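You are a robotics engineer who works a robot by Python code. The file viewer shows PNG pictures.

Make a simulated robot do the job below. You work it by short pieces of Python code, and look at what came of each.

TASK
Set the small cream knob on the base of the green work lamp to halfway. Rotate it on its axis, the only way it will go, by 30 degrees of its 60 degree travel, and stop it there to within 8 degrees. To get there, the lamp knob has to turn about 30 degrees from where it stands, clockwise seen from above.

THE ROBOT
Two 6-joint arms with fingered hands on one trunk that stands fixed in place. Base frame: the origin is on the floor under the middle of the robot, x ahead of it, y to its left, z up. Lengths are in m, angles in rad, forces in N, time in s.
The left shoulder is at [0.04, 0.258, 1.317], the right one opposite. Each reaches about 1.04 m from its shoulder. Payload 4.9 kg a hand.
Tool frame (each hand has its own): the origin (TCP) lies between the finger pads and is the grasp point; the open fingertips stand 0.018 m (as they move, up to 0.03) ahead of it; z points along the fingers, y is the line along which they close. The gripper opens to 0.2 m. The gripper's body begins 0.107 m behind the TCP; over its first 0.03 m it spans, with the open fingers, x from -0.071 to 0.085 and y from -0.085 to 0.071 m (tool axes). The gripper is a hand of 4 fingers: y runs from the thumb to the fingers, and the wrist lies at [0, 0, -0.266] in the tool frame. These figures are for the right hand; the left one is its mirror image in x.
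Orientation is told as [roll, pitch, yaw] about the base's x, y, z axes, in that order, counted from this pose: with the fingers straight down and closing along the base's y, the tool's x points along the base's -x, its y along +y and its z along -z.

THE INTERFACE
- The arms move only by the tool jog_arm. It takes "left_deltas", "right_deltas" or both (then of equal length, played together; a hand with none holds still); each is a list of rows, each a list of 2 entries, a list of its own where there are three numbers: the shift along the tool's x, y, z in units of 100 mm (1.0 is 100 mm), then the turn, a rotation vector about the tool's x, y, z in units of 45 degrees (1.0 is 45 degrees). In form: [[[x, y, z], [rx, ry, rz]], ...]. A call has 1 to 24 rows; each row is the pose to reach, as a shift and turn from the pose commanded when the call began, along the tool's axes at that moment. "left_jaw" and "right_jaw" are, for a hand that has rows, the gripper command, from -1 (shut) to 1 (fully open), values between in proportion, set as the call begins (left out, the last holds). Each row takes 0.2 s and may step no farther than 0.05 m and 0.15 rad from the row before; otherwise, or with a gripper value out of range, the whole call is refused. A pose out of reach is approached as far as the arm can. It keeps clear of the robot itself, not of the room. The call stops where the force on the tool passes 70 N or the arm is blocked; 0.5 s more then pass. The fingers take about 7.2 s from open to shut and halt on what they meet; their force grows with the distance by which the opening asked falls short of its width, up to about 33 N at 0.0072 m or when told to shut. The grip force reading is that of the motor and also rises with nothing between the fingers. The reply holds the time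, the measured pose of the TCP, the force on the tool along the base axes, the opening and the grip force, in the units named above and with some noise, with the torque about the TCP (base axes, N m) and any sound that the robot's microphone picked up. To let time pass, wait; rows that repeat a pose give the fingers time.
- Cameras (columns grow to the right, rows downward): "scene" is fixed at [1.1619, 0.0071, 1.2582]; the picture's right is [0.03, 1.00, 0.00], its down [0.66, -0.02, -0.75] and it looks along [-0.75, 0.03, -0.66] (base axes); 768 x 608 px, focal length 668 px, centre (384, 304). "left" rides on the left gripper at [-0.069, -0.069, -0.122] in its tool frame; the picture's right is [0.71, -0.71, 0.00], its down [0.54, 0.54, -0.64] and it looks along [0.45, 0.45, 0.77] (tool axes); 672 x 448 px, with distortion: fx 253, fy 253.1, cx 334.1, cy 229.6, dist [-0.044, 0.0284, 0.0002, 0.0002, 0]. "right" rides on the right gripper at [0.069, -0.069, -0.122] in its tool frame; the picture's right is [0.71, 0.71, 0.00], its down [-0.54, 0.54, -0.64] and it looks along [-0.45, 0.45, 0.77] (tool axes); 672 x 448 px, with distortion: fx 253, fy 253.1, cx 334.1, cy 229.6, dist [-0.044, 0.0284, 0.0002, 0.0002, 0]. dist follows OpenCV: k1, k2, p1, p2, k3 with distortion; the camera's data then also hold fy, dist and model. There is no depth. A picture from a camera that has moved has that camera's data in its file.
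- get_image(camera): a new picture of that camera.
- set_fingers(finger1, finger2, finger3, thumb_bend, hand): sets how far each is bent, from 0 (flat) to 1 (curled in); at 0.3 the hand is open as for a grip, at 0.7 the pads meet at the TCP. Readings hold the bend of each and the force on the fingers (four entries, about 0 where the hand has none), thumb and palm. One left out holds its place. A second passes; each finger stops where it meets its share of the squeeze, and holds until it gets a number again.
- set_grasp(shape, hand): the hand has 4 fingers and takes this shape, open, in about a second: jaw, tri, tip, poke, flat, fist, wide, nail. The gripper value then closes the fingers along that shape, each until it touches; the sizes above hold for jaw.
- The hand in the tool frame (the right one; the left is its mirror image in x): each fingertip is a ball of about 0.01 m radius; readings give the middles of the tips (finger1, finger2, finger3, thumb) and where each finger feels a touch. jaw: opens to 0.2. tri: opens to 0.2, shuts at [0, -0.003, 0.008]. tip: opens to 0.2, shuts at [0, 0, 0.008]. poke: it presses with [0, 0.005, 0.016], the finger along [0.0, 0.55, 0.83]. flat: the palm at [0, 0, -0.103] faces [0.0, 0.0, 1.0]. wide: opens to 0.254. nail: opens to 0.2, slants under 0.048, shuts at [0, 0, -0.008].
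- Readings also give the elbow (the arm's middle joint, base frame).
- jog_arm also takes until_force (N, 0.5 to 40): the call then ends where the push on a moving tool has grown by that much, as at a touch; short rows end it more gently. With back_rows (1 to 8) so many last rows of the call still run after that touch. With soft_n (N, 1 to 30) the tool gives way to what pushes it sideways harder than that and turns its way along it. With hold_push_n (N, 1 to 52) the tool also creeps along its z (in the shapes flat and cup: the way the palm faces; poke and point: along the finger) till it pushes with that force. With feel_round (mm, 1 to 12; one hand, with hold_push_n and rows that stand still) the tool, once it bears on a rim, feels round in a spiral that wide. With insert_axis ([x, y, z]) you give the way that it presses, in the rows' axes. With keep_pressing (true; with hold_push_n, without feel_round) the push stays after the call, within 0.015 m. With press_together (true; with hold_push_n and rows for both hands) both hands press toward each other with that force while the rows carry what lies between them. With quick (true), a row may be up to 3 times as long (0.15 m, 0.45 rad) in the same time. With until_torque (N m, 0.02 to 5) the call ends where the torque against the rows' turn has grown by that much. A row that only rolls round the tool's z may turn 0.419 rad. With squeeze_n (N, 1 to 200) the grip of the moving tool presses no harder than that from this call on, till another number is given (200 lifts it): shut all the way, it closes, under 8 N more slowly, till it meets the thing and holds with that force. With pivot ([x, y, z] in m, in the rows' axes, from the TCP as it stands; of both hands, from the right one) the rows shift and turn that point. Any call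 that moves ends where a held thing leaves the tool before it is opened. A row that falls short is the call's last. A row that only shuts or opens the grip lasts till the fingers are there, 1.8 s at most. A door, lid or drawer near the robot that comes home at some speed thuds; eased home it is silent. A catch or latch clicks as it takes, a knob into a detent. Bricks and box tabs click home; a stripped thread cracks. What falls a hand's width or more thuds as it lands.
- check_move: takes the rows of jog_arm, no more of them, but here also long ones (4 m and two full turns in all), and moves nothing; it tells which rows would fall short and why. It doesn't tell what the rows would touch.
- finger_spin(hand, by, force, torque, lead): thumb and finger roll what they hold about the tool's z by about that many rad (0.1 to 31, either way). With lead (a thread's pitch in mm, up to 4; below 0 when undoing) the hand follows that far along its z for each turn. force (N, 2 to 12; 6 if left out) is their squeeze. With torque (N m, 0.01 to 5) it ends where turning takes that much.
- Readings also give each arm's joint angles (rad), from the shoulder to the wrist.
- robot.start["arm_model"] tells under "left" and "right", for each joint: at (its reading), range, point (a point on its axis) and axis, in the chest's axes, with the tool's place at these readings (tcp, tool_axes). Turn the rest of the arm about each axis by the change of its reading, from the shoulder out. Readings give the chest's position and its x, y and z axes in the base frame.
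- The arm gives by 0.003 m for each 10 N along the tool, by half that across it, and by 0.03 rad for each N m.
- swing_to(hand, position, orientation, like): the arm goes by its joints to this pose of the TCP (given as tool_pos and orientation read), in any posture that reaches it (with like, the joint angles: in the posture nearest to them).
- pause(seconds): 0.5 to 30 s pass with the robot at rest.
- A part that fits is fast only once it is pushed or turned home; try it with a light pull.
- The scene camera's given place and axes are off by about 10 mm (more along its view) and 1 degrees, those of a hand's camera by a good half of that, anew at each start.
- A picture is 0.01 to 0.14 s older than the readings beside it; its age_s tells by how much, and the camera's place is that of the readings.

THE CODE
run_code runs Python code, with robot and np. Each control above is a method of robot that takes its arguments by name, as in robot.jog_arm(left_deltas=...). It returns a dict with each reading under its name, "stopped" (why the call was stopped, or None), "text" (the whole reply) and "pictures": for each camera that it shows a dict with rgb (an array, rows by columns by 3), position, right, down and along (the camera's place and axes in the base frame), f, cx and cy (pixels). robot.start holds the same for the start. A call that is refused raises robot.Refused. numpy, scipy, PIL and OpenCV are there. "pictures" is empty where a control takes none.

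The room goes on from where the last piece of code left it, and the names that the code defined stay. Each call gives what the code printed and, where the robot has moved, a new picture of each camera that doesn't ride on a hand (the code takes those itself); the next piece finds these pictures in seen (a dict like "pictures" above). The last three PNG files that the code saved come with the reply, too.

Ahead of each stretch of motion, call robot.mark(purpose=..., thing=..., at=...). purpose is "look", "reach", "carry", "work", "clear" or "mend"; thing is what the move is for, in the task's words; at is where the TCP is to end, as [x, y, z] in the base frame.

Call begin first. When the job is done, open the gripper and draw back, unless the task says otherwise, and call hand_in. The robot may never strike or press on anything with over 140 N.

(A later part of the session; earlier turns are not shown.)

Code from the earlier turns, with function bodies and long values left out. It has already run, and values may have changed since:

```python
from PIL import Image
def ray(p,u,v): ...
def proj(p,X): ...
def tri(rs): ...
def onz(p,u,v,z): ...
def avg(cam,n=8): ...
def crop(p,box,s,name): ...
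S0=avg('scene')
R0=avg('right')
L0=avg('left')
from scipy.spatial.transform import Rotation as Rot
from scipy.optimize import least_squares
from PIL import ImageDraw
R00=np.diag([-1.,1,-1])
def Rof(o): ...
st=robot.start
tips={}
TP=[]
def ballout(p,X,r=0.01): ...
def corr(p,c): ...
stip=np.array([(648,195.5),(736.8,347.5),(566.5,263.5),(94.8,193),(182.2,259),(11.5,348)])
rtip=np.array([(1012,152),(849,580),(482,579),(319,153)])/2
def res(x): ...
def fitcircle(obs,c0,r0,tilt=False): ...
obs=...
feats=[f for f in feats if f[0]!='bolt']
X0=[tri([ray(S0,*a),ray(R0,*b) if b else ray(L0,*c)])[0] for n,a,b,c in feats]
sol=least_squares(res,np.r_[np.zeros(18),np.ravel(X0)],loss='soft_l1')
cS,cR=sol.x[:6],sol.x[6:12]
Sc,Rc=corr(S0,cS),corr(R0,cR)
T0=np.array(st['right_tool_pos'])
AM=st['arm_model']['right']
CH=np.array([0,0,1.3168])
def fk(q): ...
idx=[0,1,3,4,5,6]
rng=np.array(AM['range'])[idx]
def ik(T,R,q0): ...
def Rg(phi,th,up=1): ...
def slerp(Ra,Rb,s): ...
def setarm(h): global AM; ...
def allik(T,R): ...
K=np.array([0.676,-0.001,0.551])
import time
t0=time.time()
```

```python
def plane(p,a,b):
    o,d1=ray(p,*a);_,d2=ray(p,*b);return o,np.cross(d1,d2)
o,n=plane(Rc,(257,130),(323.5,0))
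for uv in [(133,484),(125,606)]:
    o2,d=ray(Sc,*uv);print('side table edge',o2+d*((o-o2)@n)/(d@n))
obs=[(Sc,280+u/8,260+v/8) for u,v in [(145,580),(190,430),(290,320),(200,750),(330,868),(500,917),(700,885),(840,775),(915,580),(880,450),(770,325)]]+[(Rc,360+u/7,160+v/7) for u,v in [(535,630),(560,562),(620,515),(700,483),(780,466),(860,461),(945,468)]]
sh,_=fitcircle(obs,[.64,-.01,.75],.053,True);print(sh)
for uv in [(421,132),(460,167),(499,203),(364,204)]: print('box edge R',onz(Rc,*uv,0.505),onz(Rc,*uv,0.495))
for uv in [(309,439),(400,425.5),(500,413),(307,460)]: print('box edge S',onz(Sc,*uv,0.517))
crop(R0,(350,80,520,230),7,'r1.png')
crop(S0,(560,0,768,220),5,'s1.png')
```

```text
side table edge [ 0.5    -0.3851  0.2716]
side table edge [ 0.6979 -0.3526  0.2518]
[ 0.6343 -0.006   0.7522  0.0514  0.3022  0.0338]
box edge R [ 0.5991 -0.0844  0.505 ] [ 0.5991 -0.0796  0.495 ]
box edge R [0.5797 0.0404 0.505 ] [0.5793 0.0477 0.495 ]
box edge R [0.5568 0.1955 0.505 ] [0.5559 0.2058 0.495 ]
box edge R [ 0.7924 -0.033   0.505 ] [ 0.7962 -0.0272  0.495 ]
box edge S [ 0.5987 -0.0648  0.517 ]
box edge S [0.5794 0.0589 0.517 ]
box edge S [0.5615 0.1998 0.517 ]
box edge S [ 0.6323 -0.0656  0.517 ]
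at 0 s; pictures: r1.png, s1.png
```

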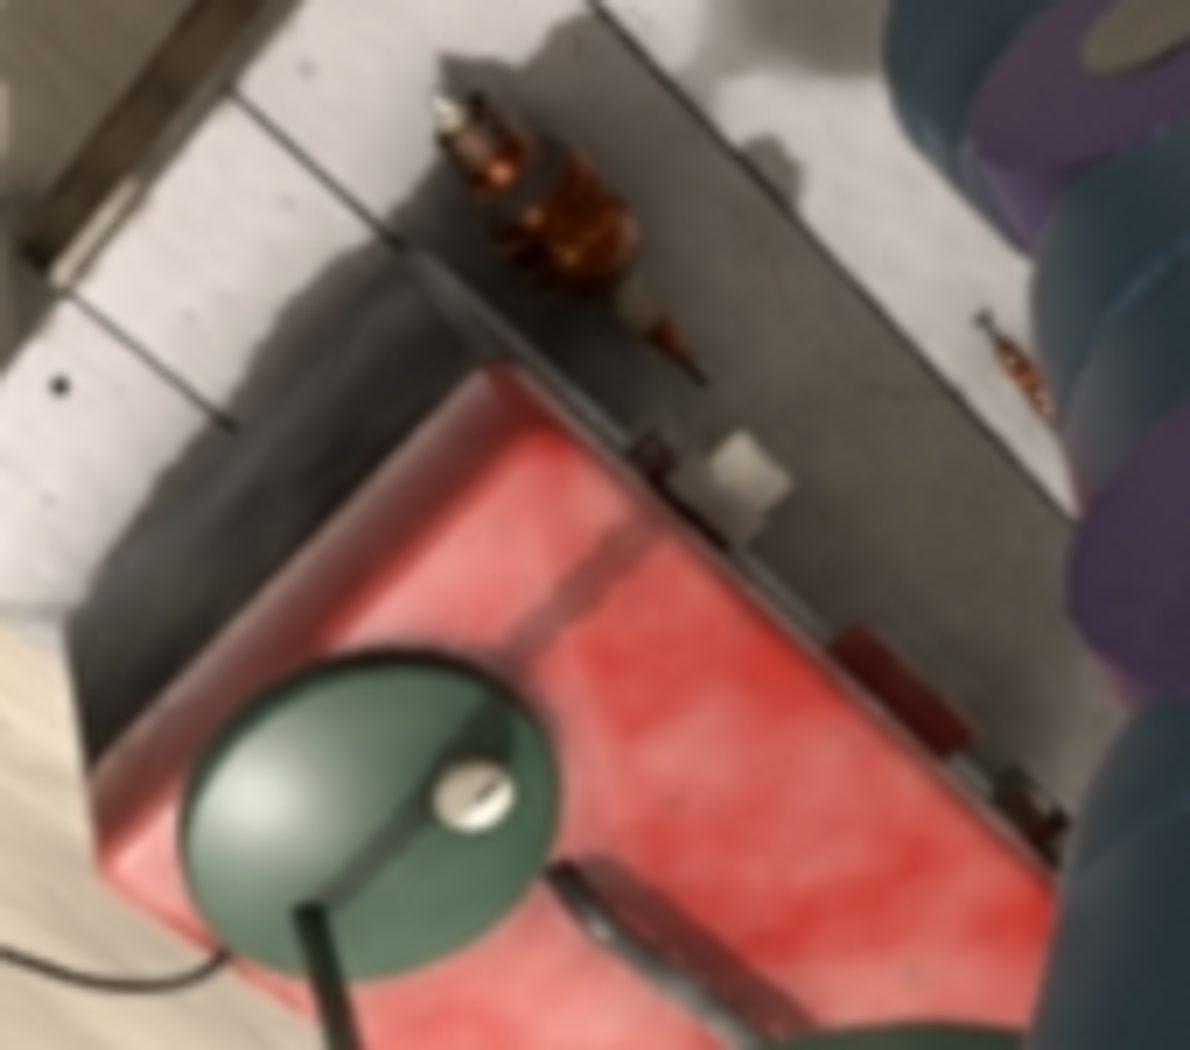

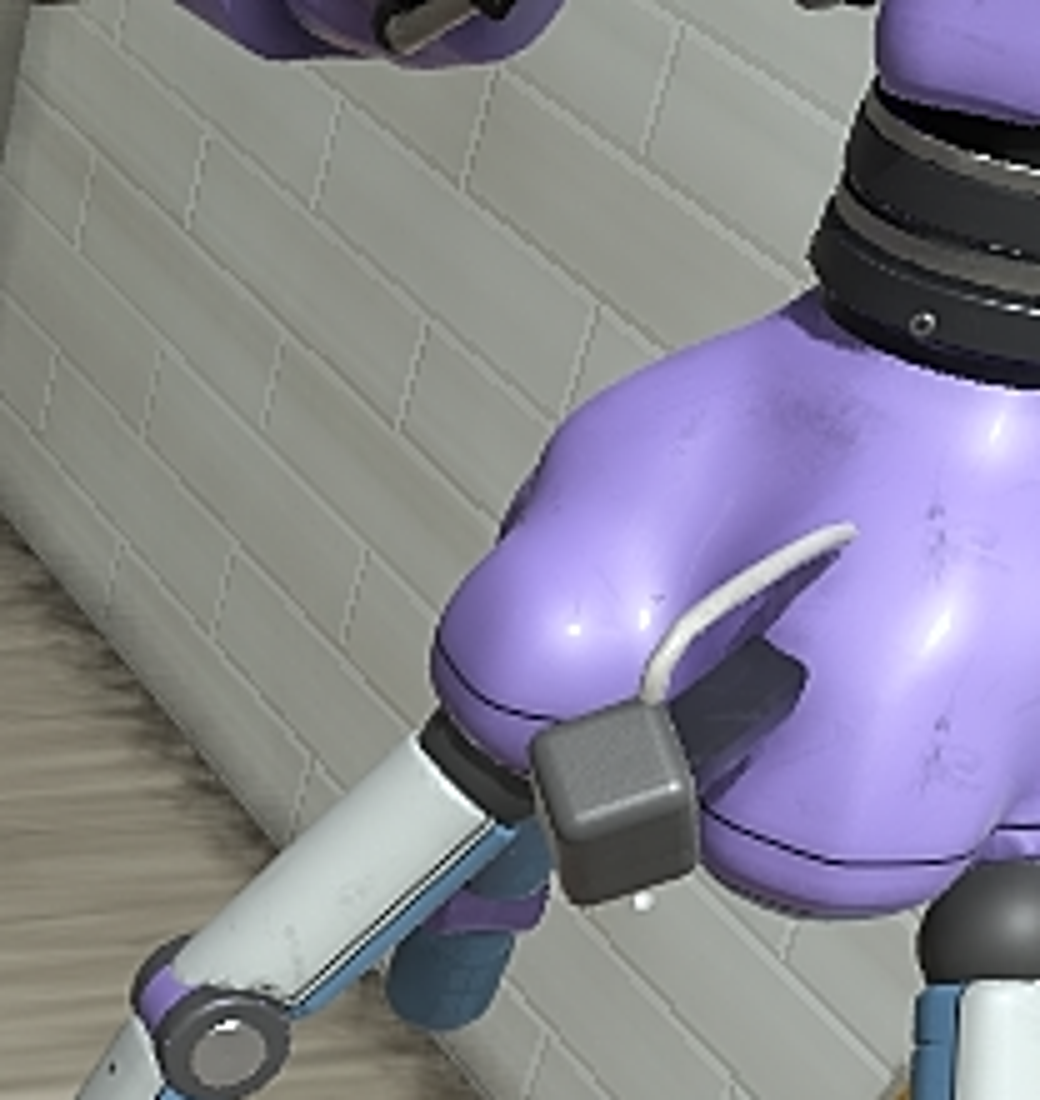

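```python
robot.mark(purpose='reach',thing='lamp knob',at=[0.671,-0.004,0.557])
r=robot.set_grasp(shape='tip',hand='right')
def show(r,h='right'):
    print('t',r['t'],'stopped',r['stopped'])
    for l in r['text'].split('\n'):
        if not l.startswith('left') and not l.startswith('chest') and not l.startswith('t:'): print(' ',l)
show(r)
R1=avg('right',3);Image.fromarray(R1['rgb']).resize((1344,896),Image.BICUBIC).save('r1.png')
for uv in [(443.6,145.7),(457,149),(448,149)]:
    o,d=ray(Rc,*uv)
    print([onz(Rc,*uv,z) for z in (0.49,0.45,0.40,0.34)])
```

```text
t 0.9 stopped None
  right_tool_pos: [0.6688, -0.2593, 0.8896]
  right_orientation: [0.001, 0.0, 0.001]
  right_ft_force: [0.0, -0.2, 0.5]
  right_wrist_torque: [-0.01, -0.01, 0.02]
  right_gripper_width: 0.2
  right_grip_force: 0.1
  right_shape: tip
  right_bend: [0.0, 0.3, 0.0, 0.3]
  right_finger forces: [0.0, 0.1, 0.0, 0.0, 0.0, 0.1]
  right_fingertips: [[0.1441, 0.0008, -0.0122], [-0.0003, 0.1088, 0.0082], [-0.1439, 0.0003, -0.012], [0.0008, -0.1102, 0.0073]]
  right_joint angles: [0.635, 0.002, 0.0, 1.319, 2.115, 2.555, 0.543]
  right_elbow: [0.2879, -0.2606, 1.0361]
[array([ 0.5806, -0.0188,  0.49  ]), array([0.5792, 0.0049, 0.45  ]), array([0.5774, 0.0344, 0.4   ]), array([0.5752, 0.0699, 0.34  ])]
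[array([0.5637, 0.0079, 0.49  ]), array([0.5609, 0.0336, 0.45  ]), array([0.5575, 0.0657, 0.4   ]), array([0.5534, 0.1043, 0.34  ])]
[array([ 0.5775, -0.0056,  0.49  ]), array([0.5759, 0.019 , 0.45  ]), array([0.5738, 0.0498, 0.4   ]), array([0.5713, 0.0868, 0.34  ])]
at 1 s; pictures: scene, r1.png
```

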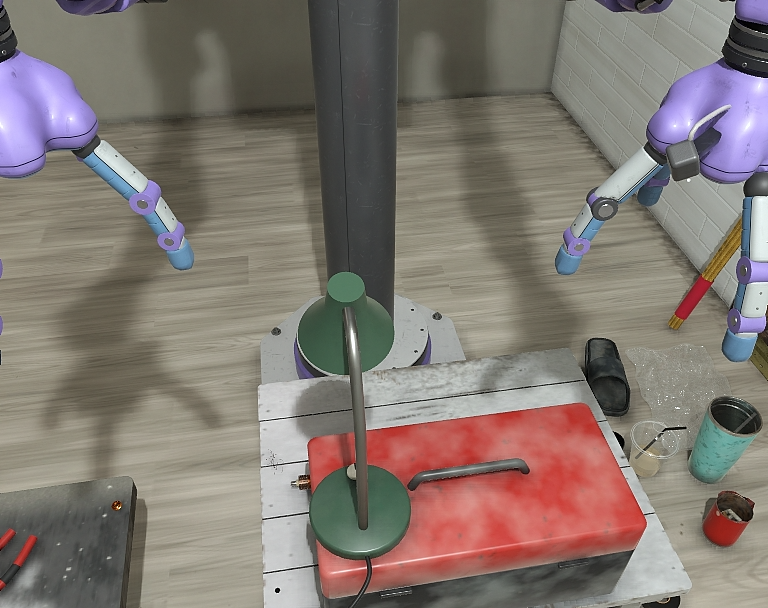

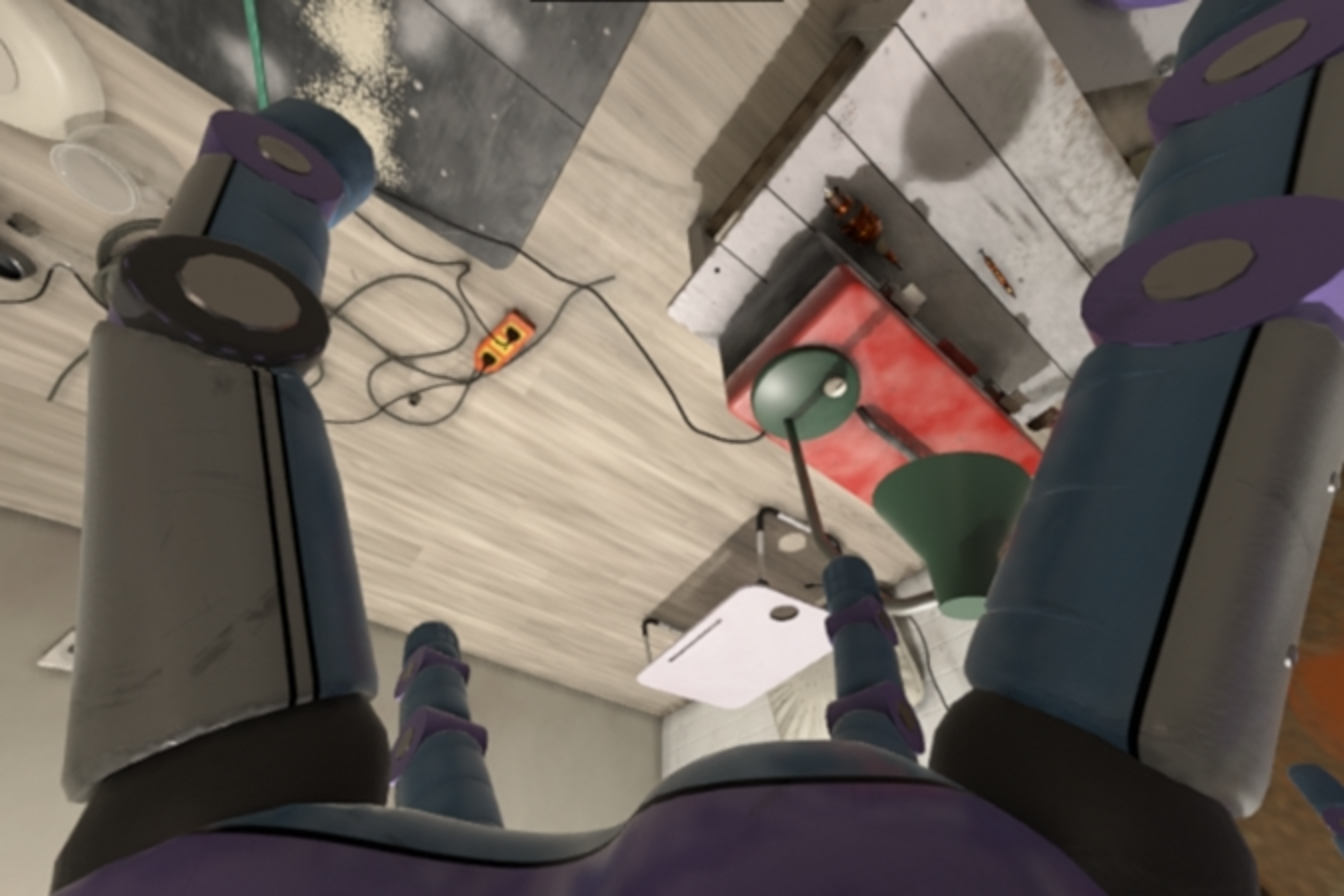

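```python
def chain(r):
    rs=[0.01,0.06,0.11,0.144]
    pip=np.array([np.interp(r,rs,[0.048,0.071,0.0926,0.108]),np.interp(r,rs,[-0.044,-0.045,-0.055,-0.066])])
    dip=np.array([np.interp(r,rs,[0.026,0.067,0.105,0.133]),np.interp(r,rs,[-0.010,-0.005,-0.0147,-0.034])])
    tip=np.array([r,np.interp(r,rs,[0.008,0.018,0.008,-0.012])])
    return [np.array([0.055,-0.11]),pip,dip,tip]
def handsph(rs):
    S=[];N=[]
    for k,(r,d) in enumerate(zip(rs,[(1,0),(0,1),(-1,0),(0,-1)])):
        c=chain(r)
        for a,b,ra in zip(c[:-1],c[1:],[.016,.015,.0125]):
            for s in np.linspace(0,1,6):
                p=a+(b-a)*s;S.append([d[0]*p[0],d[1]*p[0],p[1],ra]);N.append('f%d'%(k+1))
        S+= [[d[0]*.048,d[1]*.048,-.128,.026],[d[0]*.036,d[1]*.036,-.145,.03]];N+=['palm']*2
    S.append([.075,-.075,-.132,.02]);N.append('cam')
    S.append([.062,-.062,-.155,.008]);N.append('cable')
    for z in np.arange(-.16,-.27,-.015): S.append([0,0,z,.035 if z>-.23 else .045]);N.append('wrist')
    return np.array(S),N
def mkobs():
    O={}
    n=np.array([sh[4],sh[5],1]);n/=np.linalg.norm(n);a=np.cross(n,[0,1,0]);a/=np.linalg.norm(a);b=np.cross(n,a)
    t=np.linspace(0,2*np.pi,48)[:,None]
    O['shade']=np.vstack([sh[:3]+n*h+r*(np.cos(t)*a+np.sin(t)*b) for h,r in [(0,.052),(0,.035),(-.005,.015),(.025,.036),(.05,.022),(.085,.018)]])
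    O['stem']=np.vstack([np.array([.742,.008,z])+.006*np.c_[np.cos(t),np.sin(t),0*t][::6] for z in np.arange(.54,.80,.005)]+[np.array([[x,.004,.82] for x in np.arange(.66,.74,.005)])])
    c=np.array([.597,-.072]);e1=np.array([.991,.137]);e2=np.array([-.137,.991])
    pts=[np.r_[c+e1*i+e2*j,.52] for i in np.arange(0,.2,.006) for j in np.arange(0,.2,.006)]
    for z in np.arange(.40,.52,.006):
        pts+=[np.r_[c+e1*i,z] for i in np.arange(0,.2,.006)]+[np.r_[c+e2*i,z] for i in np.arange(0,.2,.006)]
    O['box']=np.array(pts)
    from scipy.spatial import cKDTree
    return {k:cKDTree(v) for k,v in O.items()}
OB=mkobs()
def clear(T,R,rs=(.042,.026,.144,.026)):
    S,N=handsph(rs);W=T+S[:,:3]@R.T;out={}
    for k,t in OB.items():
        d=t.query(W)[0]-S[:,3];i=d.argmin();out[k]=(round(float(d[i]),3),N[i])
    return out
K=np.array([0.6757,-0.0007,0.551])
for th in [38,42,46]:
    q=[0.52,-0.18,0,0.43,0.79,-0.58,0.48]
    for phi in [-140,-146,-152,-160,-170,-176,-182]:
        R=Rg(phi,th);T=K-.008*R[:,2];q,e=ik(T,R,q);print(th,phi,q.round(2),round(e,4),clear(T,R))
Rp=Rg(-148,42);Tp=K-.008*Rp[:,2]+np.array([-.075,-.085,.04])
qp,e=ik(Tp,Rp,[0.4,-0.18,0,0.8,0.5,-0.58,0.8]);print(Tp,qp,e)
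q0=np.array(AM['at'])
for s in np.linspace(0,1,16):
    T,R,_=fk(q0+(qp-q0)*s);print(round(s,2),T,R[:,2].round(2),clear(T,R))
```

```text
38 -140 [ 0.48 -0.2   0.    0.51  0.59 -0.57  0.72] 0.0 {'shade': (0.024, 'wrist'), 'stem': (0.023, 'f1'), 'box': (0.008, 'f3')}
38 -146 [ 0.43 -0.23  0.    0.57  0.43 -0.52  0.92] 0.0 {'shade': (0.022, 'wrist'), 'stem': (0.02, 'f1'), 'box': (0.013, 'f3')}
38 -152 [ 0.41 -0.25  0.    0.6   0.24 -0.48  1.14] 0.0 {'shade': (0.02, 'wrist'), 'stem': (0.017, 'f1'), 'box': (0.016, 'f2')}
38 -160 [ 0.39 -0.28  0.    0.61 -0.06 -0.43  1.49] 0.0 {'shade': (0.019, 'wrist'), 'stem': (0.013, 'f1'), 'box': (0.016, 'f2')}
38 -170 [ 0.4  -0.32  0.    0.57 -0.49 -0.42  2.02] 0.0 {'shade': (0.018, 'wrist'), 'stem': (0.011, 'f1'), 'box': (0.016, 'f2')}
38 -176 [ 0.43 -0.34  0.    0.51 -0.74 -0.45  2.36] 0.0 {'shade': (0.018, 'wrist'), 'stem': (0.012, 'f1'), 'box': (0.016, 'f4')}
38 -182 [ 0.48 -0.36  0.    0.41 -0.95 -0.49  2.7 ] 0.0 {'shade': (0.019, 'wrist'), 'stem': (0.013, 'f1'), 'box': (0.016, 'f4')}
42 -140 [ 0.45 -0.19  0.    0.51  0.76 -0.52  0.54] 0.0 {'shade': (0.035, 'cam'), 'stem': (0.024, 'f1'), 'box': (0.003, 'f3')}
42 -146 [ 0.41 -0.22  0.    0.58  0.58 -0.46  0.74] 0.0 {'shade': (0.033, 'cam'), 'stem': (0.02, 'f1'), 'box': (0.008, 'f3')}
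42 -152 [ 0.38 -0.24  0.    0.61  0.37 -0.39  0.97] 0.0 {'shade': (0.031, 'cam'), 'stem': (0.018, 'f1'), 'box': (0.013, 'f3')}
42 -160 [ 0.36 -0.28  0.    0.62 -0.02 -0.33  1.4 ] 0.0 {'shade': (0.03, 'cam'), 'stem': (0.015, 'f1'), 'box': (0.016, 'f2')}
42 -170 [ 0.37 -0.32  0.    0.57 -0.63 -0.32  2.1 ] 0.0 {'shade': (0.03, 'cam'), 'stem': (0.013, 'f1'), 'box': (0.016, 'f4')}
42 -176 [ 0.4  -0.34  0.    0.51 -0.95 -0.37  2.51] 0.0 {'shade': (0.031, 'cam'), 'stem': (0.013, 'f1'), 'box': (0.016, 'f4')}
42 -182 [ 0.46 -0.36  0.    0.4  -1.19 -0.44  2.89] 0.0 {'shade': (0.033, 'cam'), 'stem': (0.014, 'f1'), 'box': (0.016, 'f4')}
46 -140 [ 0.44 -0.18  0.    0.49  0.98 -0.48  0.31] 0.0 {'shade': (0.04, 'cam'), 'stem': (0.024, 'f1'), 'box': (-0.003, 'f3')}
46 -146 [ 0.39 -0.2   0.    0.56  0.81 -0.39  0.49] 0.0 {'shade': (0.038, 'cam'), 'stem': (0.022, 'f1'), 'box': (0.003, 'f3')}
46 -152 [ 0.36 -0.23  0.    0.6   0.58 -0.31  0.72] 0.0 {'shade': (0.037, 'cam'), 'stem': (0.019, 'f1'), 'box': (0.007, 'f3')}
46 -160 [ 0.34 -0.27  0.    0.61  0.08 -0.22  1.24] 0.0 {'shade': (0.036, 'cam'), 'stem': (0.016, 'f1'), 'box': (0.012, 'f3')}
46 -170 [ 0.35 -0.31  0.    0.56 -0.89 -0.22  2.31] 0.0 {'shade': (0.035, 'cam'), 'stem': (0.015, 'f1'), 'box': (0.014, 'f3')}
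46 -176 [ 0.39 -0.34  0.    0.49 -1.28 -0.3   2.81] 0.0 {'shade': (0.036, 'cam'), 'stem': (0.015, 'f1'), 'box': (0.014, 'f3')}
46 -182 [ 0.4  -0.36  0.    0.46 -1.35 -0.41  3.  ] 0.0053 {'shade': (0.037, 'cam'), 'stem': (0.016, 'f1'), 'box': (0.013, 'f3')}
[ 0.5962 -0.0885  0.5969] [ 0.013  -0.1419  0.      1.2408  0.6081 -0.7775  0.9257] 5.241409142652543e-09
0.0 [ 0.6691 -0.2587  0.8888] [ 0.  0. -1.] {'shade': (0.191, 'f2'), 'stem': (0.22, 'f2'), 'box': (0.383, 'f2')}
0.07 [ 0.6773 -0.3188  0.8693] [ 0.06 -0.24 -0.97] {'shade': (0.226, 'f2'), 'stem': (0.254, 'f2'), 'box': (0.393, 'f2')}
0.13 [ 0.687  -0.3724  0.8659] [ 0.12 -0.46 -0.88] {'shade': (0.252, 'palm'), 'stem': (0.281, 'palm'), 'box': (0.415, 'f2')}
0.2 [ 0.6995 -0.4146  0.8753] [ 0.2  -0.64 -0.74] {'shade': (0.27, 'palm'), 'stem': (0.298, 'palm'), 'box': (0.435, 'f2')}
0.27 [ 0.7152 -0.4418  0.8931] [ 0.3  -0.76 -0.57] {'shade': (0.258, 'wrist'), 'stem': (0.287, 'wrist'), 'box': (0.454, 'palm')}
0.33 [ 0.7341 -0.4517  0.9141] [ 0.42 -0.82 -0.39] {'shade': (0.238, 'wrist'), 'stem': (0.268, 'wrist'), 'box': (0.456, 'palm')}
0.4 [ 0.7548 -0.4437  0.9327] [ 0.55 -0.81 -0.23] {'shade': (0.22, 'wrist'), 'stem': (0.25, 'wrist'), 'box': (0.453, 'wrist')}
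0.47 [ 0.7752 -0.4187  0.9438] [ 0.68 -0.73 -0.09] {'shade': (0.205, 'wrist'), 'stem': (0.235, 'wrist'), 'box': (0.428, 'wrist')}
0.53 [ 0.7925 -0.3793  0.943 ] [ 0.8 -0.6 -0. ] {'shade': (0.193, 'wrist'), 'stem': (0.222, 'wrist'), 'box': (0.402, 'f3')}
0.6 [ 0.8033 -0.3295  0.9276] [ 0.9  -0.43  0.03] {'shade': (0.184, 'wrist'), 'stem': (0.213, 'wrist'), 'box': (0.349, 'f3')}
0.67 [ 0.8044 -0.2742  0.8966] [ 0.97 -0.25  0.  ] {'shade': (0.17, 'palm'), 'stem': (0.187, 'f3'), 'box': (0.285, 'f3')}
0.73 [ 0.7927 -0.2186  0.8508] [ 0.99 -0.06 -0.09] {'shade': (0.119, 'f3'), 'stem': (0.15, 'f3'), 'box': (0.217, 'f3')}
0.8 [ 0.7662 -0.168   0.7932] [ 0.97  0.11 -0.22] {'shade': (0.085, 'palm'), 'stem': (0.108, 'f4'), 'box': (0.149, 'f3')}
0.87 [ 0.7239 -0.1272  0.7279] [ 0.89  0.25 -0.39] {'shade': (0.02, 'f4'), 'stem': (0.085, 'f4'), 'box': (0.089, 'f3')}
0.93 [ 0.6665 -0.1     0.6605] [ 0.75  0.33 -0.57] {'shade': (0.025, 'cam'), 'stem': (0.084, 'cam'), 'box': (0.055, 'f3')}
1.0 [ 0.5962 -0.0885  0.5969] [ 0.57  0.35 -0.74] {'shade': (0.046, 'cam'), 'stem': (0.116, 'f1'), 'box': (0.056, 'f4')}
at 1 s; pictures: none, as the robot has not moved
```

```python
TH=40.5;PH0=-147
Rp=Rg(PH0,TH);Tp=np.array([0.575,-0.13,0.595])
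qp,e=ik(Tp,Rp,qp);print(qp,e)
mins=[]
for s in np.linspace(0,1,60):
    T,R,_=fk(q0+(qp-q0)*s);c=clear(T,R);mins.append([c[k][0] for k in c])
mins=np.min(mins,0);print(mins)
assert mins.min()>0.05 and e<1e-3
def eul(R): return Rot.from_matrix(R@R00.T).as_euler('xyz')
r=robot.set_fingers(finger1=0.57,finger2=0.63,thumb_bend=0.63,hand='right');show(r)
ft=np.array(r['right_fingertips'])
assert ft[2,0]<-0.14 and 0.025<ft[0,0]<0.06
r=robot.swing_to(hand='right',position=Tp.tolist(),orientation=eul(Rp).tolist(),like=qp.tolist());show(r)
R2=avg('right');Image.fromarray(R2['rgb']).resize((1344,896),Image.BICUBIC).save('r1.png')
```

```text
[-0.0368 -0.0675  0.      1.313   0.6951 -0.8454  0.9241] 1.0465644909833495e-08
[0.041 0.114 0.067]
Traceback (most recent call last):
  File "code11", line 9, in <module>
    assert mins.min()>0.05 and e<1e-3
           ^^^^^^^^^^^^^^^^^^^^^^^^^^
AssertionError
at 1 s; pictures: none, as the robot has not moved
```

```python
Tp=np.array([0.575,-0.15,0.595])
qp,e=ik(Tp,Rp,qp);print(qp,e)
mins=[]
for s in np.linspace(0,1,60):
    T,R,_=fk(q0+(qp-q0)*s);c=clear(T,R);mins.append([c[k][0] for k in c])
mins=np.min(mins,0);print(mins)
assert mins.min()>0.05 and e<1e-3
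def eul(R): return Rot.from_matrix(R@R00.T).as_euler('xyz')
r=robot.set_fingers(finger1=0.57,finger2=0.63,thumb_bend=0.63,hand='right');show(r)
ft=np.array(r['right_fingertips'])
assert ft[2,0]<-0.14 and 0.025<ft[0,0]<0.06
r=robot.swing_to(hand='right',position=Tp.tolist(),orientation=eul(Rp).tolist(),like=qp.tolist());show(r)
R2=avg('right');Image.fromarray(R2['rgb']).resize((1344,896),Image.BICUBIC).save('r1.png')
```

```text
[-0.0377 -0.028   0.      1.3165  0.7442 -0.8538  0.9151] 3.469399216757624e-10
[0.059 0.13  0.077]
t 2.2 stopped None
  right_tool_pos: [0.6688, -0.2592, 0.8896]
  right_orientation: [0.001, 0.0, 0.001]
  right_ft_force: [-0.1, 0.7, -0.2]
  right_mean force: [-0.14, -0.14, -0.12]
  right_wrist_torque: [0.01, -0.01, -0.01]
  right_gripper_width: 0.074
  right_grip_force: 0.1
  right_shape: fingers
  right_bend: [0.39, 0.56, 0.0, 0.63]
  right_finger forces: [0.1, 0.0, 0.0, 0.1, 0.0, 0.1]
  right_fingertips: [[0.0847, -0.0006, 0.0153], [-0.0001, 0.0424, 0.0111], [-0.1457, 0.0005, -0.0124], [0.0004, -0.0265, 0.0086]]
  right_joint angles: [0.635, 0.002, 0.0, 1.319, 2.115, 2.555, 0.543]
  right_elbow: [0.2879, -0.2606, 1.0361]
Traceback (most recent call last):
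  File "code12", line 12, in <module>
    assert ft[2,0]<-0.14 and 0.025<ft[0,0]<0.06
           ^^^^^^^^^^^^^^^^^^^^^^^^^^^^^^^^^^^^
AssertionError
at 2 s; pictures: scene
```

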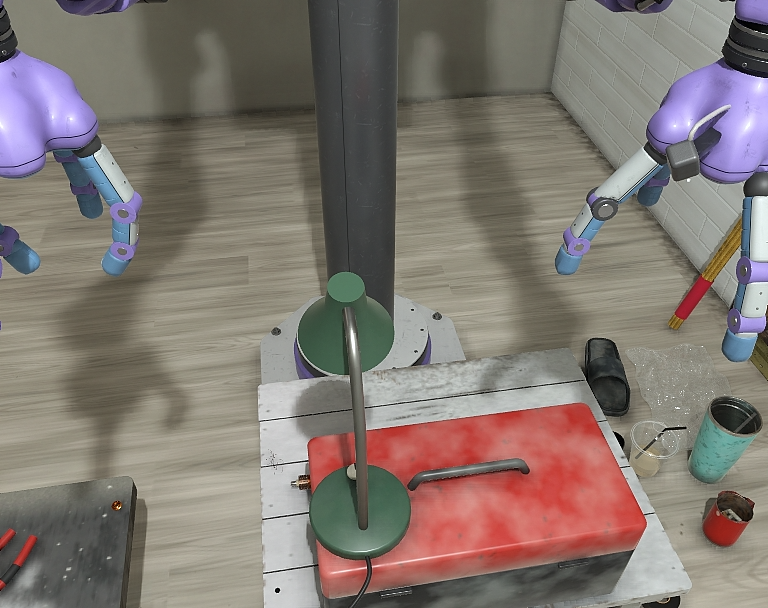

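```python
r=robot.get_image(camera='right');print(r['text'])
Image.fromarray(r['pictures']['right']['rgb']).resize((1344,896),Image.BICUBIC).save('r1.png')
```

```text
taken
at 2 s; pictures: r1.png
```

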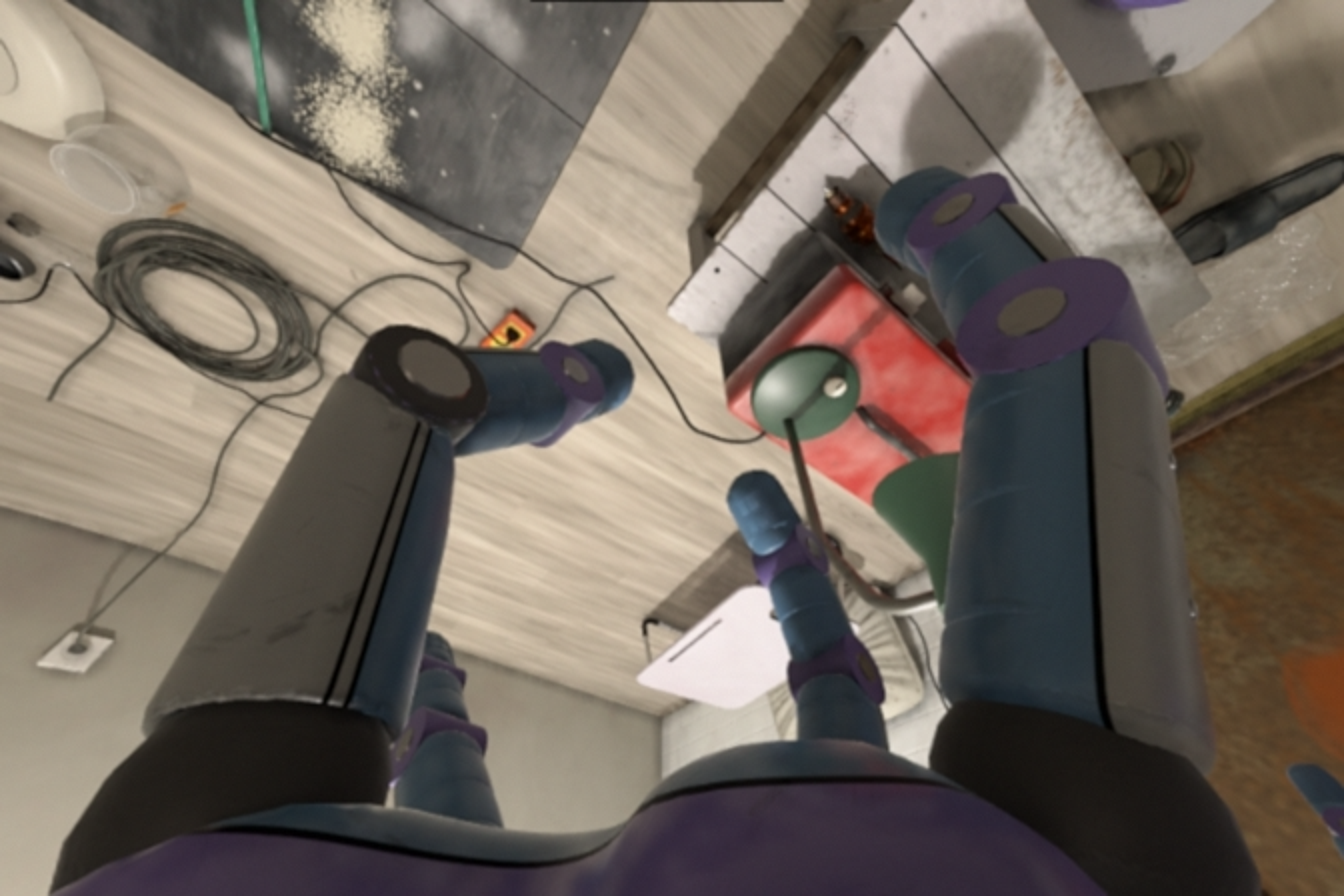

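```python
mins=[]
for s in np.linspace(0,1,60):
    T,R,_=fk(q0+(qp-q0)*s);c=clear(T,R,(.085,.042,.144,.026));mins.append([c[k][0] for k in c])
mins=np.min(mins,0);print(mins)
assert mins.min()>0.05
r=robot.swing_to(hand='right',position=Tp.tolist(),orientation=eul(Rp).tolist(),like=qp.tolist());show(r)
R2=avg('right');Image.fromarray(R2['rgb']).resize((1344,896),Image.BICUBIC).save('r1.png')
```

```text
[0.059 0.126 0.077]
t 9.2 stopped None
  right_tool_pos: [0.5746, -0.15, 0.5944]
  right_orientation: [-0.003, 0.702, -2.563]
  right_ft_force: [-0.3, -0.2, -0.4]
  right_wrist_torque: [0.01, 0.04, 0.01]
  right_gripper_width: 0.0374
  right_grip_force: 0.0
  right_shape: fingers
  right_bend: [0.56, 0.63, 0.0, 0.63]
  right_finger forces: [0.0, 0.1, 0.0, 0.0, 0.1, 0.1]
  right_fingertips: [[0.0457, 0.0, 0.0077], [-0.0002, 0.0271, 0.0078], [-0.1457, 0.0005, -0.0124], [0.0004, -0.0265, 0.0086]]
  right_joint angles: [-0.037, -0.028, 0.0, 1.316, 0.744, -0.86, 0.918]
  right_elbow: [0.0583, -0.2477, 0.9429]
at 9 s; pictures: scene, r1.png
```

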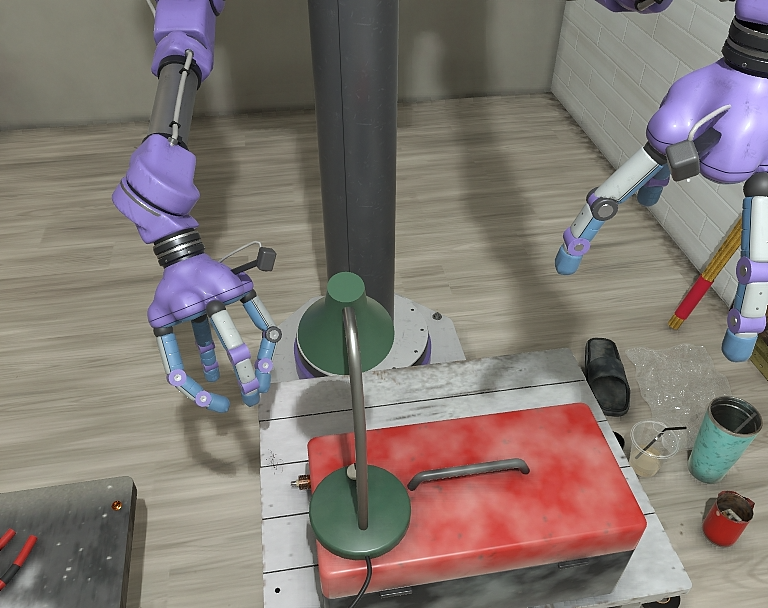

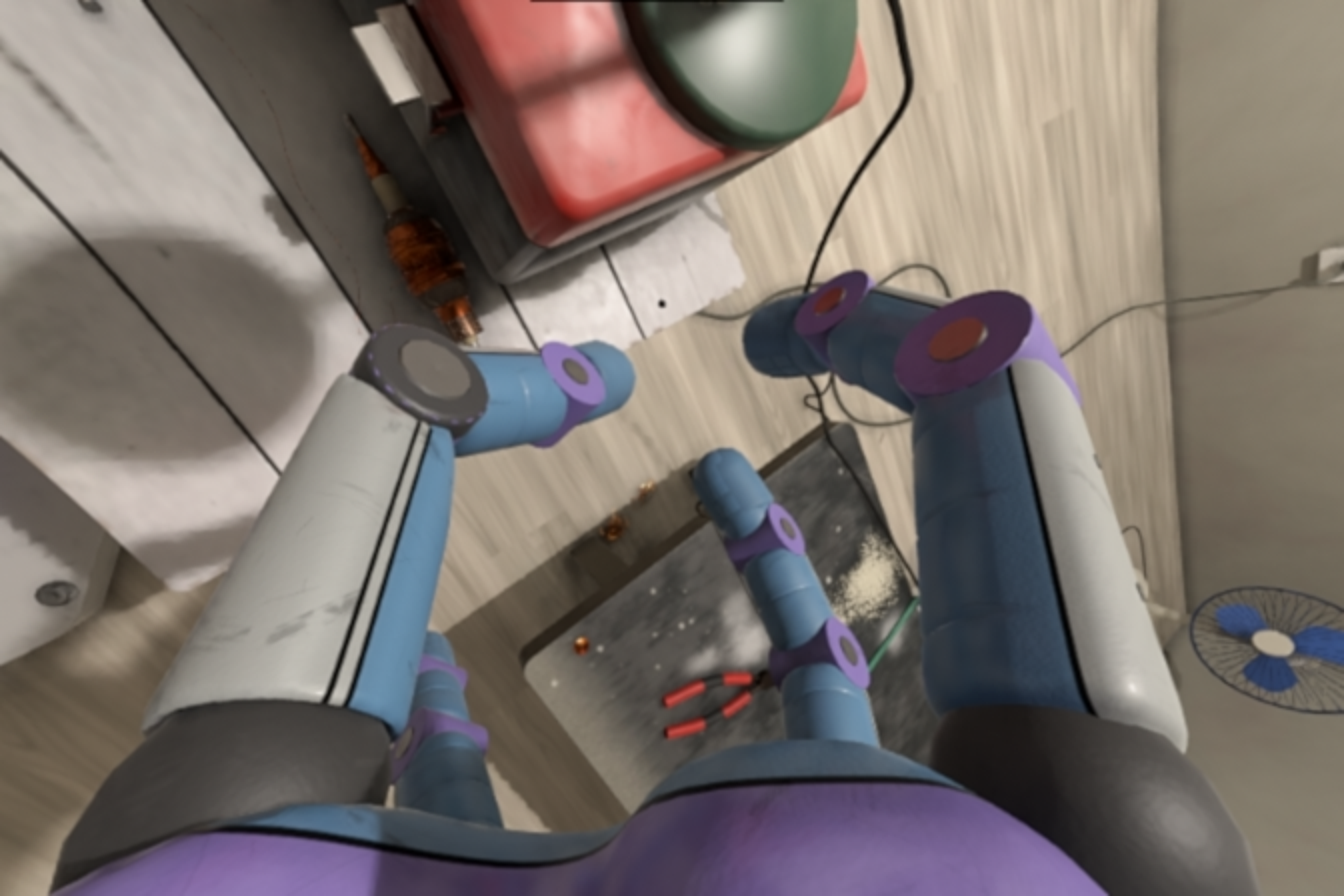

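```python
R2c=corr(R2,cR);S2=corr(avg('scene',4),cS)
for n,a,b in [('latch near',(456.4,141.4),(196.5,52)),('latch far',(463.3,148.3),(176,13.5)),('latch in',(451,147),(210,48)),('hole',(358.5,135.3),(330.8,151.5)),('lid corner low',(421,132),(272,123.5)),('box corner bottom',(408,115),(251,143))]:
    print(n,tri([ray(Rc,*a),ray(R2c,*b)]))
print('top corner',tri([ray(Sc,310,439),ray(R2c,286,107)]))
im=Image.fromarray(S2['rgb']).crop((80,100,320,430)).resize((960,1320),Image.BICUBIC);d=ImageDraw.Draw(im)
T=np.array(r['right_tool_pos']);R=Rof(r['right_orientation'])
S,N=handsph((.045,.027,.144,.027))
for s in S:
    d.line([tuple((q-[80,100])*4) for q in ballout(S2,T+R@s[:3],s[3])],fill='yellow')
im.save('s1.png')
```

```text
latch near (array([ 0.5558, -0.002 ,  0.4802]), [np.float64(0.00018487893586382228), np.float64(0.00018487893586397575)])
latch far (array([0.5526, 0.0252, 0.4777]), [np.float64(0.0010959693581692484), np.float64(0.001095969358169386)])
latch in (array([0.5693, 0.003 , 0.475 ]), [np.float64(0.0011254012439156486), np.float64(0.0011254012439155436)])
hole (array([ 0.7229, -0.1134,  0.3376]), [np.float64(0.0003312198399872247), np.float64(0.0003312198399872398)])
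lid corner low (array([ 0.5993, -0.0681,  0.4714]), [np.float64(0.0002952024141981631), np.float64(0.0002952024141980371)])
box corner bottom (array([ 0.5993, -0.0672,  0.3461]), [np.float64(0.0004875708472676715), np.float64(0.0004875708472673084)])
top corner (array([ 0.6005, -0.0644,  0.5188]), [np.float64(0.0011596672761072207), np.float64(0.0011596672761072398)])
at 9 s; pictures: s1.png
```

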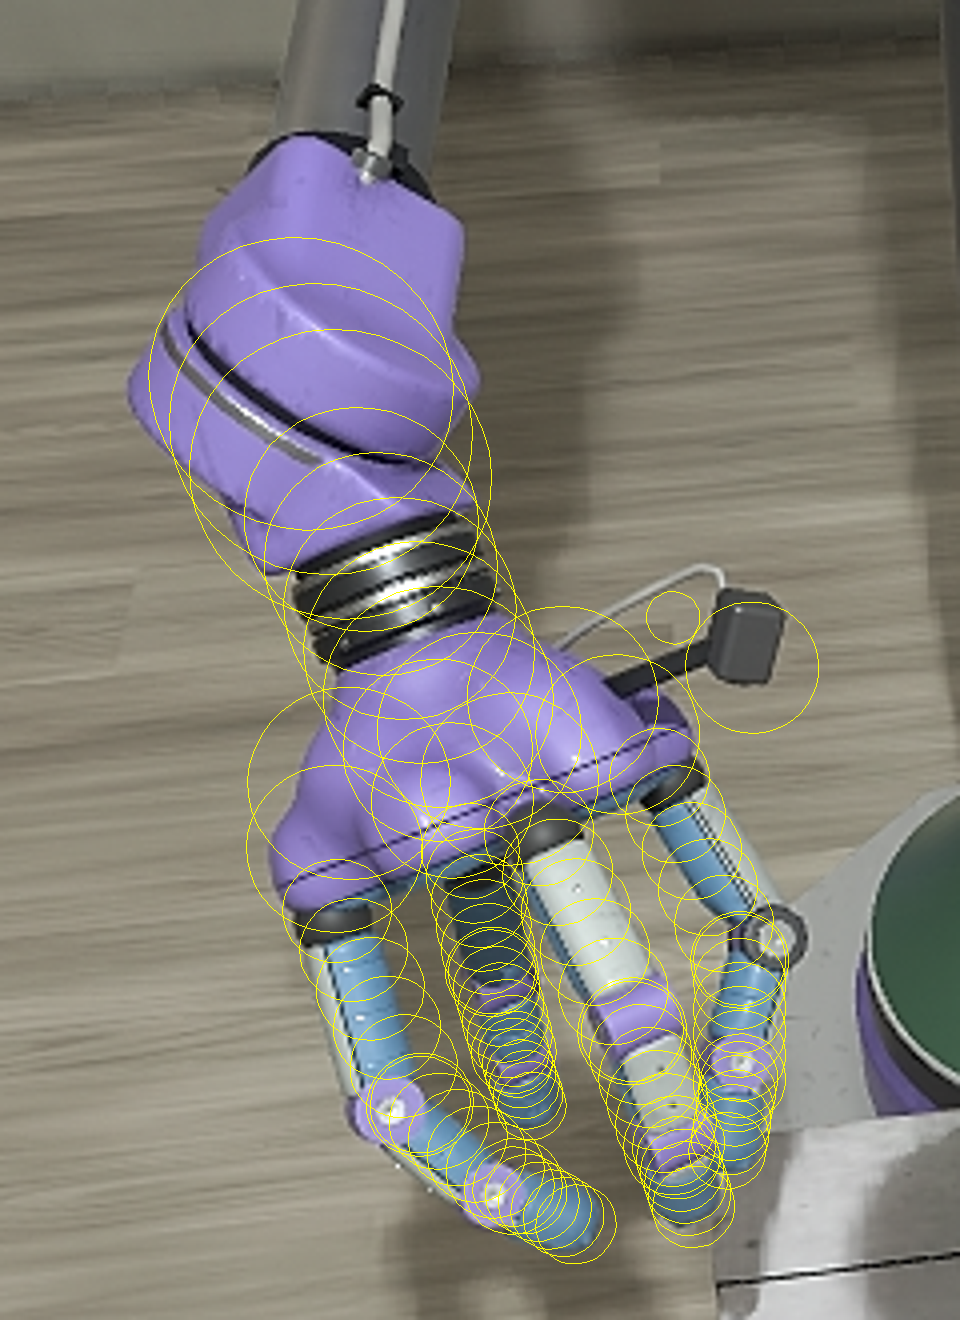

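```python
from scipy.spatial import cKDTree
OB['latch']=cKDTree(np.array([[x,y,z] for x in np.arange(.554,.59,.004) for y in np.arange(-.003,.03,.004) for z in np.arange(.455,.487,.005)]))
_hs=handsph
def handsph(rs):
    S,N=_hs(rs);return np.vstack([S,[.076,-.076,-.138,.018],[.073,-.073,-.157,.005]]),N+['cam','cable']
Tc,Rcm=Tp.copy(),Rp.copy()
def rows_for(poses):
    return [[((Rcm.T@(T-Tc))/0.1).tolist(),(Rot.from_matrix(Rcm.T@R).as_rotvec()/(np.pi/4)).tolist()] for T,R in poses]
def ease(n):
    s=np.arange(1,n+1)/n;return s*s*(3-2*s)
def line(T,R,n): return [(Tc+(T-Tc)*s,slerp(Rcm,R,s)) for s in ease(n)]
def go(poses,**kw):
    global Tc,Rcm
    r=robot.jog_arm(right_deltas=rows_for(poses),**kw);Tc,Rcm=poses[-1];show(r);return r
TH=40;PH0=-137
Rg0=Rg(PH0,TH);hdir=np.array([np.cos(np.radians(PH0)),np.sin(np.radians(PH0)),0])
Th=K-.008*Rg0[:,2]+0.035*hdir+[0,0,.014]
ps=line(Th,Rg0,10)
for T,R in ps: print(T,clear(T,R,(.045,.027,.144,.027)))
print(robot.check_move(right_deltas=rows_for(ps+[(K-.008*Rg(p,TH)[:,2],Rg(p,TH)) for p in np.arange(-137,-171,-3)]))['text'])
```

```text
[ 0.577  -0.1466  0.5943] {'shade': (0.086, 'cam'), 'stem': (0.164, 'f1'), 'box': (0.074, 'f4'), 'latch': (0.142, 'f4')}
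[ 0.5824 -0.1373  0.5925] {'shade': (0.078, 'cam'), 'stem': (0.154, 'f1'), 'box': (0.066, 'f4'), 'latch': (0.134, 'f4')}
[ 0.5904 -0.1237  0.5898] {'shade': (0.066, 'cam'), 'stem': (0.139, 'f1'), 'box': (0.056, 'f4'), 'latch': (0.122, 'f4')}
[ 0.6001 -0.1071  0.5866] {'shade': (0.053, 'cam'), 'stem': (0.12, 'f1'), 'box': (0.047, 'f4'), 'latch': (0.109, 'f4')}
[ 0.6107 -0.089   0.5831] {'shade': (0.041, 'cam'), 'stem': (0.101, 'f1'), 'box': (0.042, 'f4'), 'latch': (0.096, 'f4')}
[ 0.6212 -0.071   0.5795] {'shade': (0.033, 'cam'), 'stem': (0.083, 'f1'), 'box': (0.038, 'f4'), 'latch': (0.086, 'f4')}
[ 0.6309 -0.0544  0.5763] {'shade': (0.028, 'cam'), 'stem': (0.067, 'f1'), 'box': (0.035, 'f4'), 'latch': (0.08, 'f4')}
[ 0.6389 -0.0408  0.5736] {'shade': (0.026, 'cam'), 'stem': (0.055, 'f1'), 'box': (0.032, 'f2'), 'latch': (0.078, 'f4')}
[ 0.6443 -0.0315  0.5718] {'shade': (0.025, 'cam'), 'stem': (0.047, 'f1'), 'box': (0.031, 'f4'), 'latch': (0.078, 'f4')}
[ 0.6463 -0.0281  0.5711] {'shade': (0.025, 'cam'), 'stem': (0.045, 'f1'), 'box': (0.03, 'f2'), 'latch': (0.078, 'f4')}
right hand would fall short: row 8, 9, 10, 11, 12, 13, 14, 15, 16, 17, 18, 19, 20, 21, 22 (row 8: the arm would meet the robot's body; short by 0.006 m and 0.0 rad; no clear posture reaches the last pose from here)
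right fingertips at the last pose, as now bent (base frame): [[0.71, 0.005, 0.58], [0.68, -0.027, 0.551], [0.552, -0.022, 0.473], [0.671, 0.026, 0.551]]
at 9 s; pictures: scene
```

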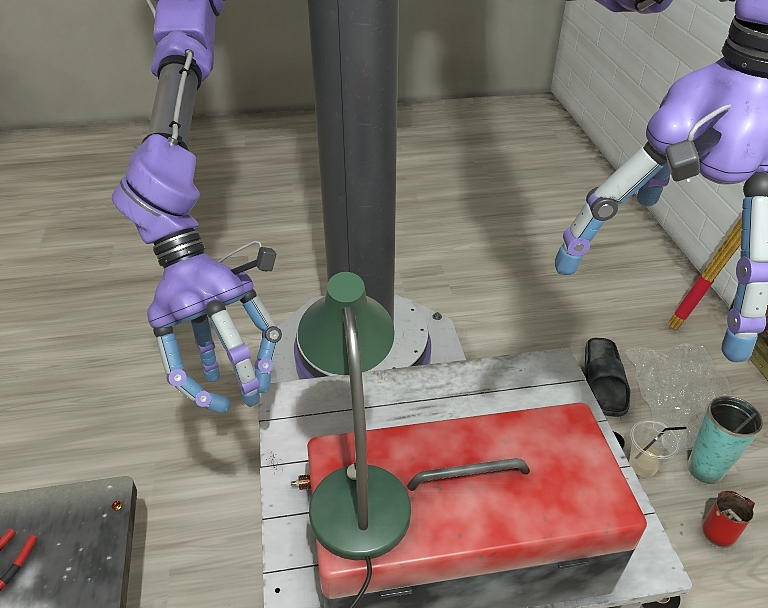

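```python
q=qp
for T,R in ps:
    q,e=ik(T,R,q);print(q.round(3),fk(q)[2][3],fk(q)[2][5])
for th in [30,40,50]:
    for phi in [-124,-128,-132,-137,-145,-160]:
        R=Rg(phi,th);T=K-.008*R[:,2]
        q,e=ik(T,R,[0.52,-0.18,0,0.43,0.79,-0.58,0.48])
        print(th,phi,q.round(2),round(e,3),robot.check_move(right_deltas=rows_for([(T,R)]))['text'].split('\n')[0])
```

```text
[-0.03  -0.033  0.     1.307  0.742 -0.854  0.91 ] [ 0.0615 -0.2458  0.9431] [ 0.4328 -0.2412  0.7964]
[-0.009 -0.047  0.     1.279  0.735 -0.852  0.895] [ 0.0693 -0.2406  0.9438] [ 0.4396 -0.2338  0.7947]
[ 0.022 -0.066  0.     1.236  0.725 -0.849  0.872] [ 0.0811 -0.2335  0.9453] [ 0.4496 -0.2228  0.7922]
[ 0.063 -0.088  0.     1.179  0.715 -0.841  0.845] [ 0.096  -0.2254  0.9479] [ 0.4619 -0.2094  0.7892]
[ 0.109 -0.11   0.     1.112  0.704 -0.829  0.815] [ 0.113  -0.2172  0.9517] [ 0.4754 -0.1947  0.7859]
[ 0.159 -0.13   0.     1.037  0.695 -0.811  0.783] [ 0.1309 -0.2098  0.9567] [ 0.4889 -0.18    0.7825]
[ 0.209 -0.147  0.     0.96   0.69  -0.79   0.75 ] [ 0.1486 -0.2036  0.9625] [ 0.5014 -0.1663  0.7795]
[ 0.254 -0.159  0.     0.889  0.688 -0.769  0.721] [ 0.1642 -0.1989  0.9684] [ 0.5118 -0.1551  0.777 ]
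[ 0.287 -0.168  0.     0.836  0.688 -0.751  0.699] [ 0.1756 -0.1959  0.9732] [ 0.5188 -0.1474  0.7753]
[ 0.3   -0.17   0.     0.815  0.689 -0.744  0.69 ] [ 0.1799 -0.1949  0.9751] [ 0.5214 -0.1446  0.7747]
30 -124 [ 0.72 -0.19  0.    0.17  0.64 -0.69  0.53] 0.008 right hand would fall short: row 1 (row 1: the arm is stretched; short by 0.011 m and 0.017 rad; no clear posture reaches the last pose from here)
30 -128 [ 0.72 -0.19  0.    0.17  0.59 -0.65  0.61] 0.004 right hand would fall short: row 1 (row 1: the arm is stretched; short by 0.006 m and 0.017 rad; no clear posture reaches the last pose from here)
30 -132 [ 0.71 -0.2   0.    0.17  0.54 -0.61  0.69] 0.001 right hand would fall short: row 1 (row 1: the arm would meet the robot's body; short by 0.069 m and 0.122 rad; another posture of the arm reaches the last pose)
30 -137 [ 0.6  -0.22  0.    0.36  0.42 -0.66  0.89] 0.0 right hand would fall short: row 1 (row 1: the arm would meet the robot's body; short by 0.08 m and 0.122 rad; another posture of the arm reaches the last pose)
30 -145 [ 0.53 -0.24  0.    0.46  0.26 -0.64  1.13] 0.0 right hand would fall short: row 1 (row 1: the arm would meet the robot's body; short by 0.093 m and 0.105 rad; no clear posture reaches the last pose from here)
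30 -160 [ 0.49 -0.29  0.    0.51 -0.09 -0.6   1.63] 0.0 right hand would fall short: row 1 (row 1: the arm would meet the robot's body; short by 0.11 m and 0.175 rad; no clear posture reaches the last pose from here)
40 -124 [ 0.68 -0.15  0.    0.17  1.03 -0.65  0.15] 0.007 right hand would fall short: row 1 (row 1: the arm is stretched; short by 0.009 m and 0.017 rad; no clear posture reaches the last pose from here)
40 -128 [ 0.67 -0.15  0.    0.17  1.01 -0.59  0.18] 0.002 every row is in reach
40 -132 [ 0.56 -0.17  0.    0.35  0.87 -0.6   0.38] 0.0 every row is in reach
40 -137 [ 0.49 -0.19  0.    0.47  0.74 -0.57  0.55] 0.0 right hand would fall short: row 1 (row 1: the arm would meet the robot's body; short by 0.047 m and 0.052 rad; another posture of the arm reaches the last pose)
40 -145 [ 0.42 -0.22  0.    0.57  0.53 -0.5   0.8 ] 0.0 right hand would fall short: row 1 (row 1: the arm would meet the robot's body; short by 0.074 m and 0.017 rad; no clear posture reaches the last pose from here)
40 -160 [ 0.37 -0.28  0.    0.62 -0.04 -0.38  1.45] 0.0 right hand would fall short: row 1 (row 1: the arm would meet the robot's body; short by 0.104 m and 0.14 rad; no clear posture reaches the last pose from here)
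50 -124 [ 0.63 -0.11  0.    0.17  1.43 -0.68 -0.2 ] 0.014 right hand would fall short: row 1 (row 1: the arm is stretched; short by 0.018 m and 0.035 rad; no clear posture reaches the last pose from here)
50 -128 [ 0.62 -0.12  0.    0.17  1.46 -0.62 -0.22] 0.008 right hand would fall short: row 1 (row 1: the arm is stretched; short by 0.011 m and 0.017 rad; no clear posture reaches the last pose from here)
50 -132 [ 0.61 -0.13  0.    0.17  1.5  -0.56 -0.24] 0.003 right hand would fall short: row 1 (row 1: the arm is stretched; short by 0.004 m and 0.0 rad; no clear posture reaches the last pose from here)
50 -137 [ 0.5  -0.15  0.    0.35  1.35 -0.5  -0.07] 0.0 every row is in reach
50 -145 [ 0.4  -0.19  0.    0.51  1.16 -0.37  0.13] 0.0 right hand would fall short: row 1 (row 1: the arm would meet the robot's body; short by 0.049 m and 0.035 rad; another posture of the arm reaches the last pose)
50 -160 [ 0.33 -0.26  0.    0.57  0.45 -0.11  0.82] 0.0 right hand would fall short: row 1 (row 1: the arm would meet the robot's body; short by 0.094 m and 0.14 rad; no clear posture reaches the last pose from here)
at 9 s; pictures: scene
```

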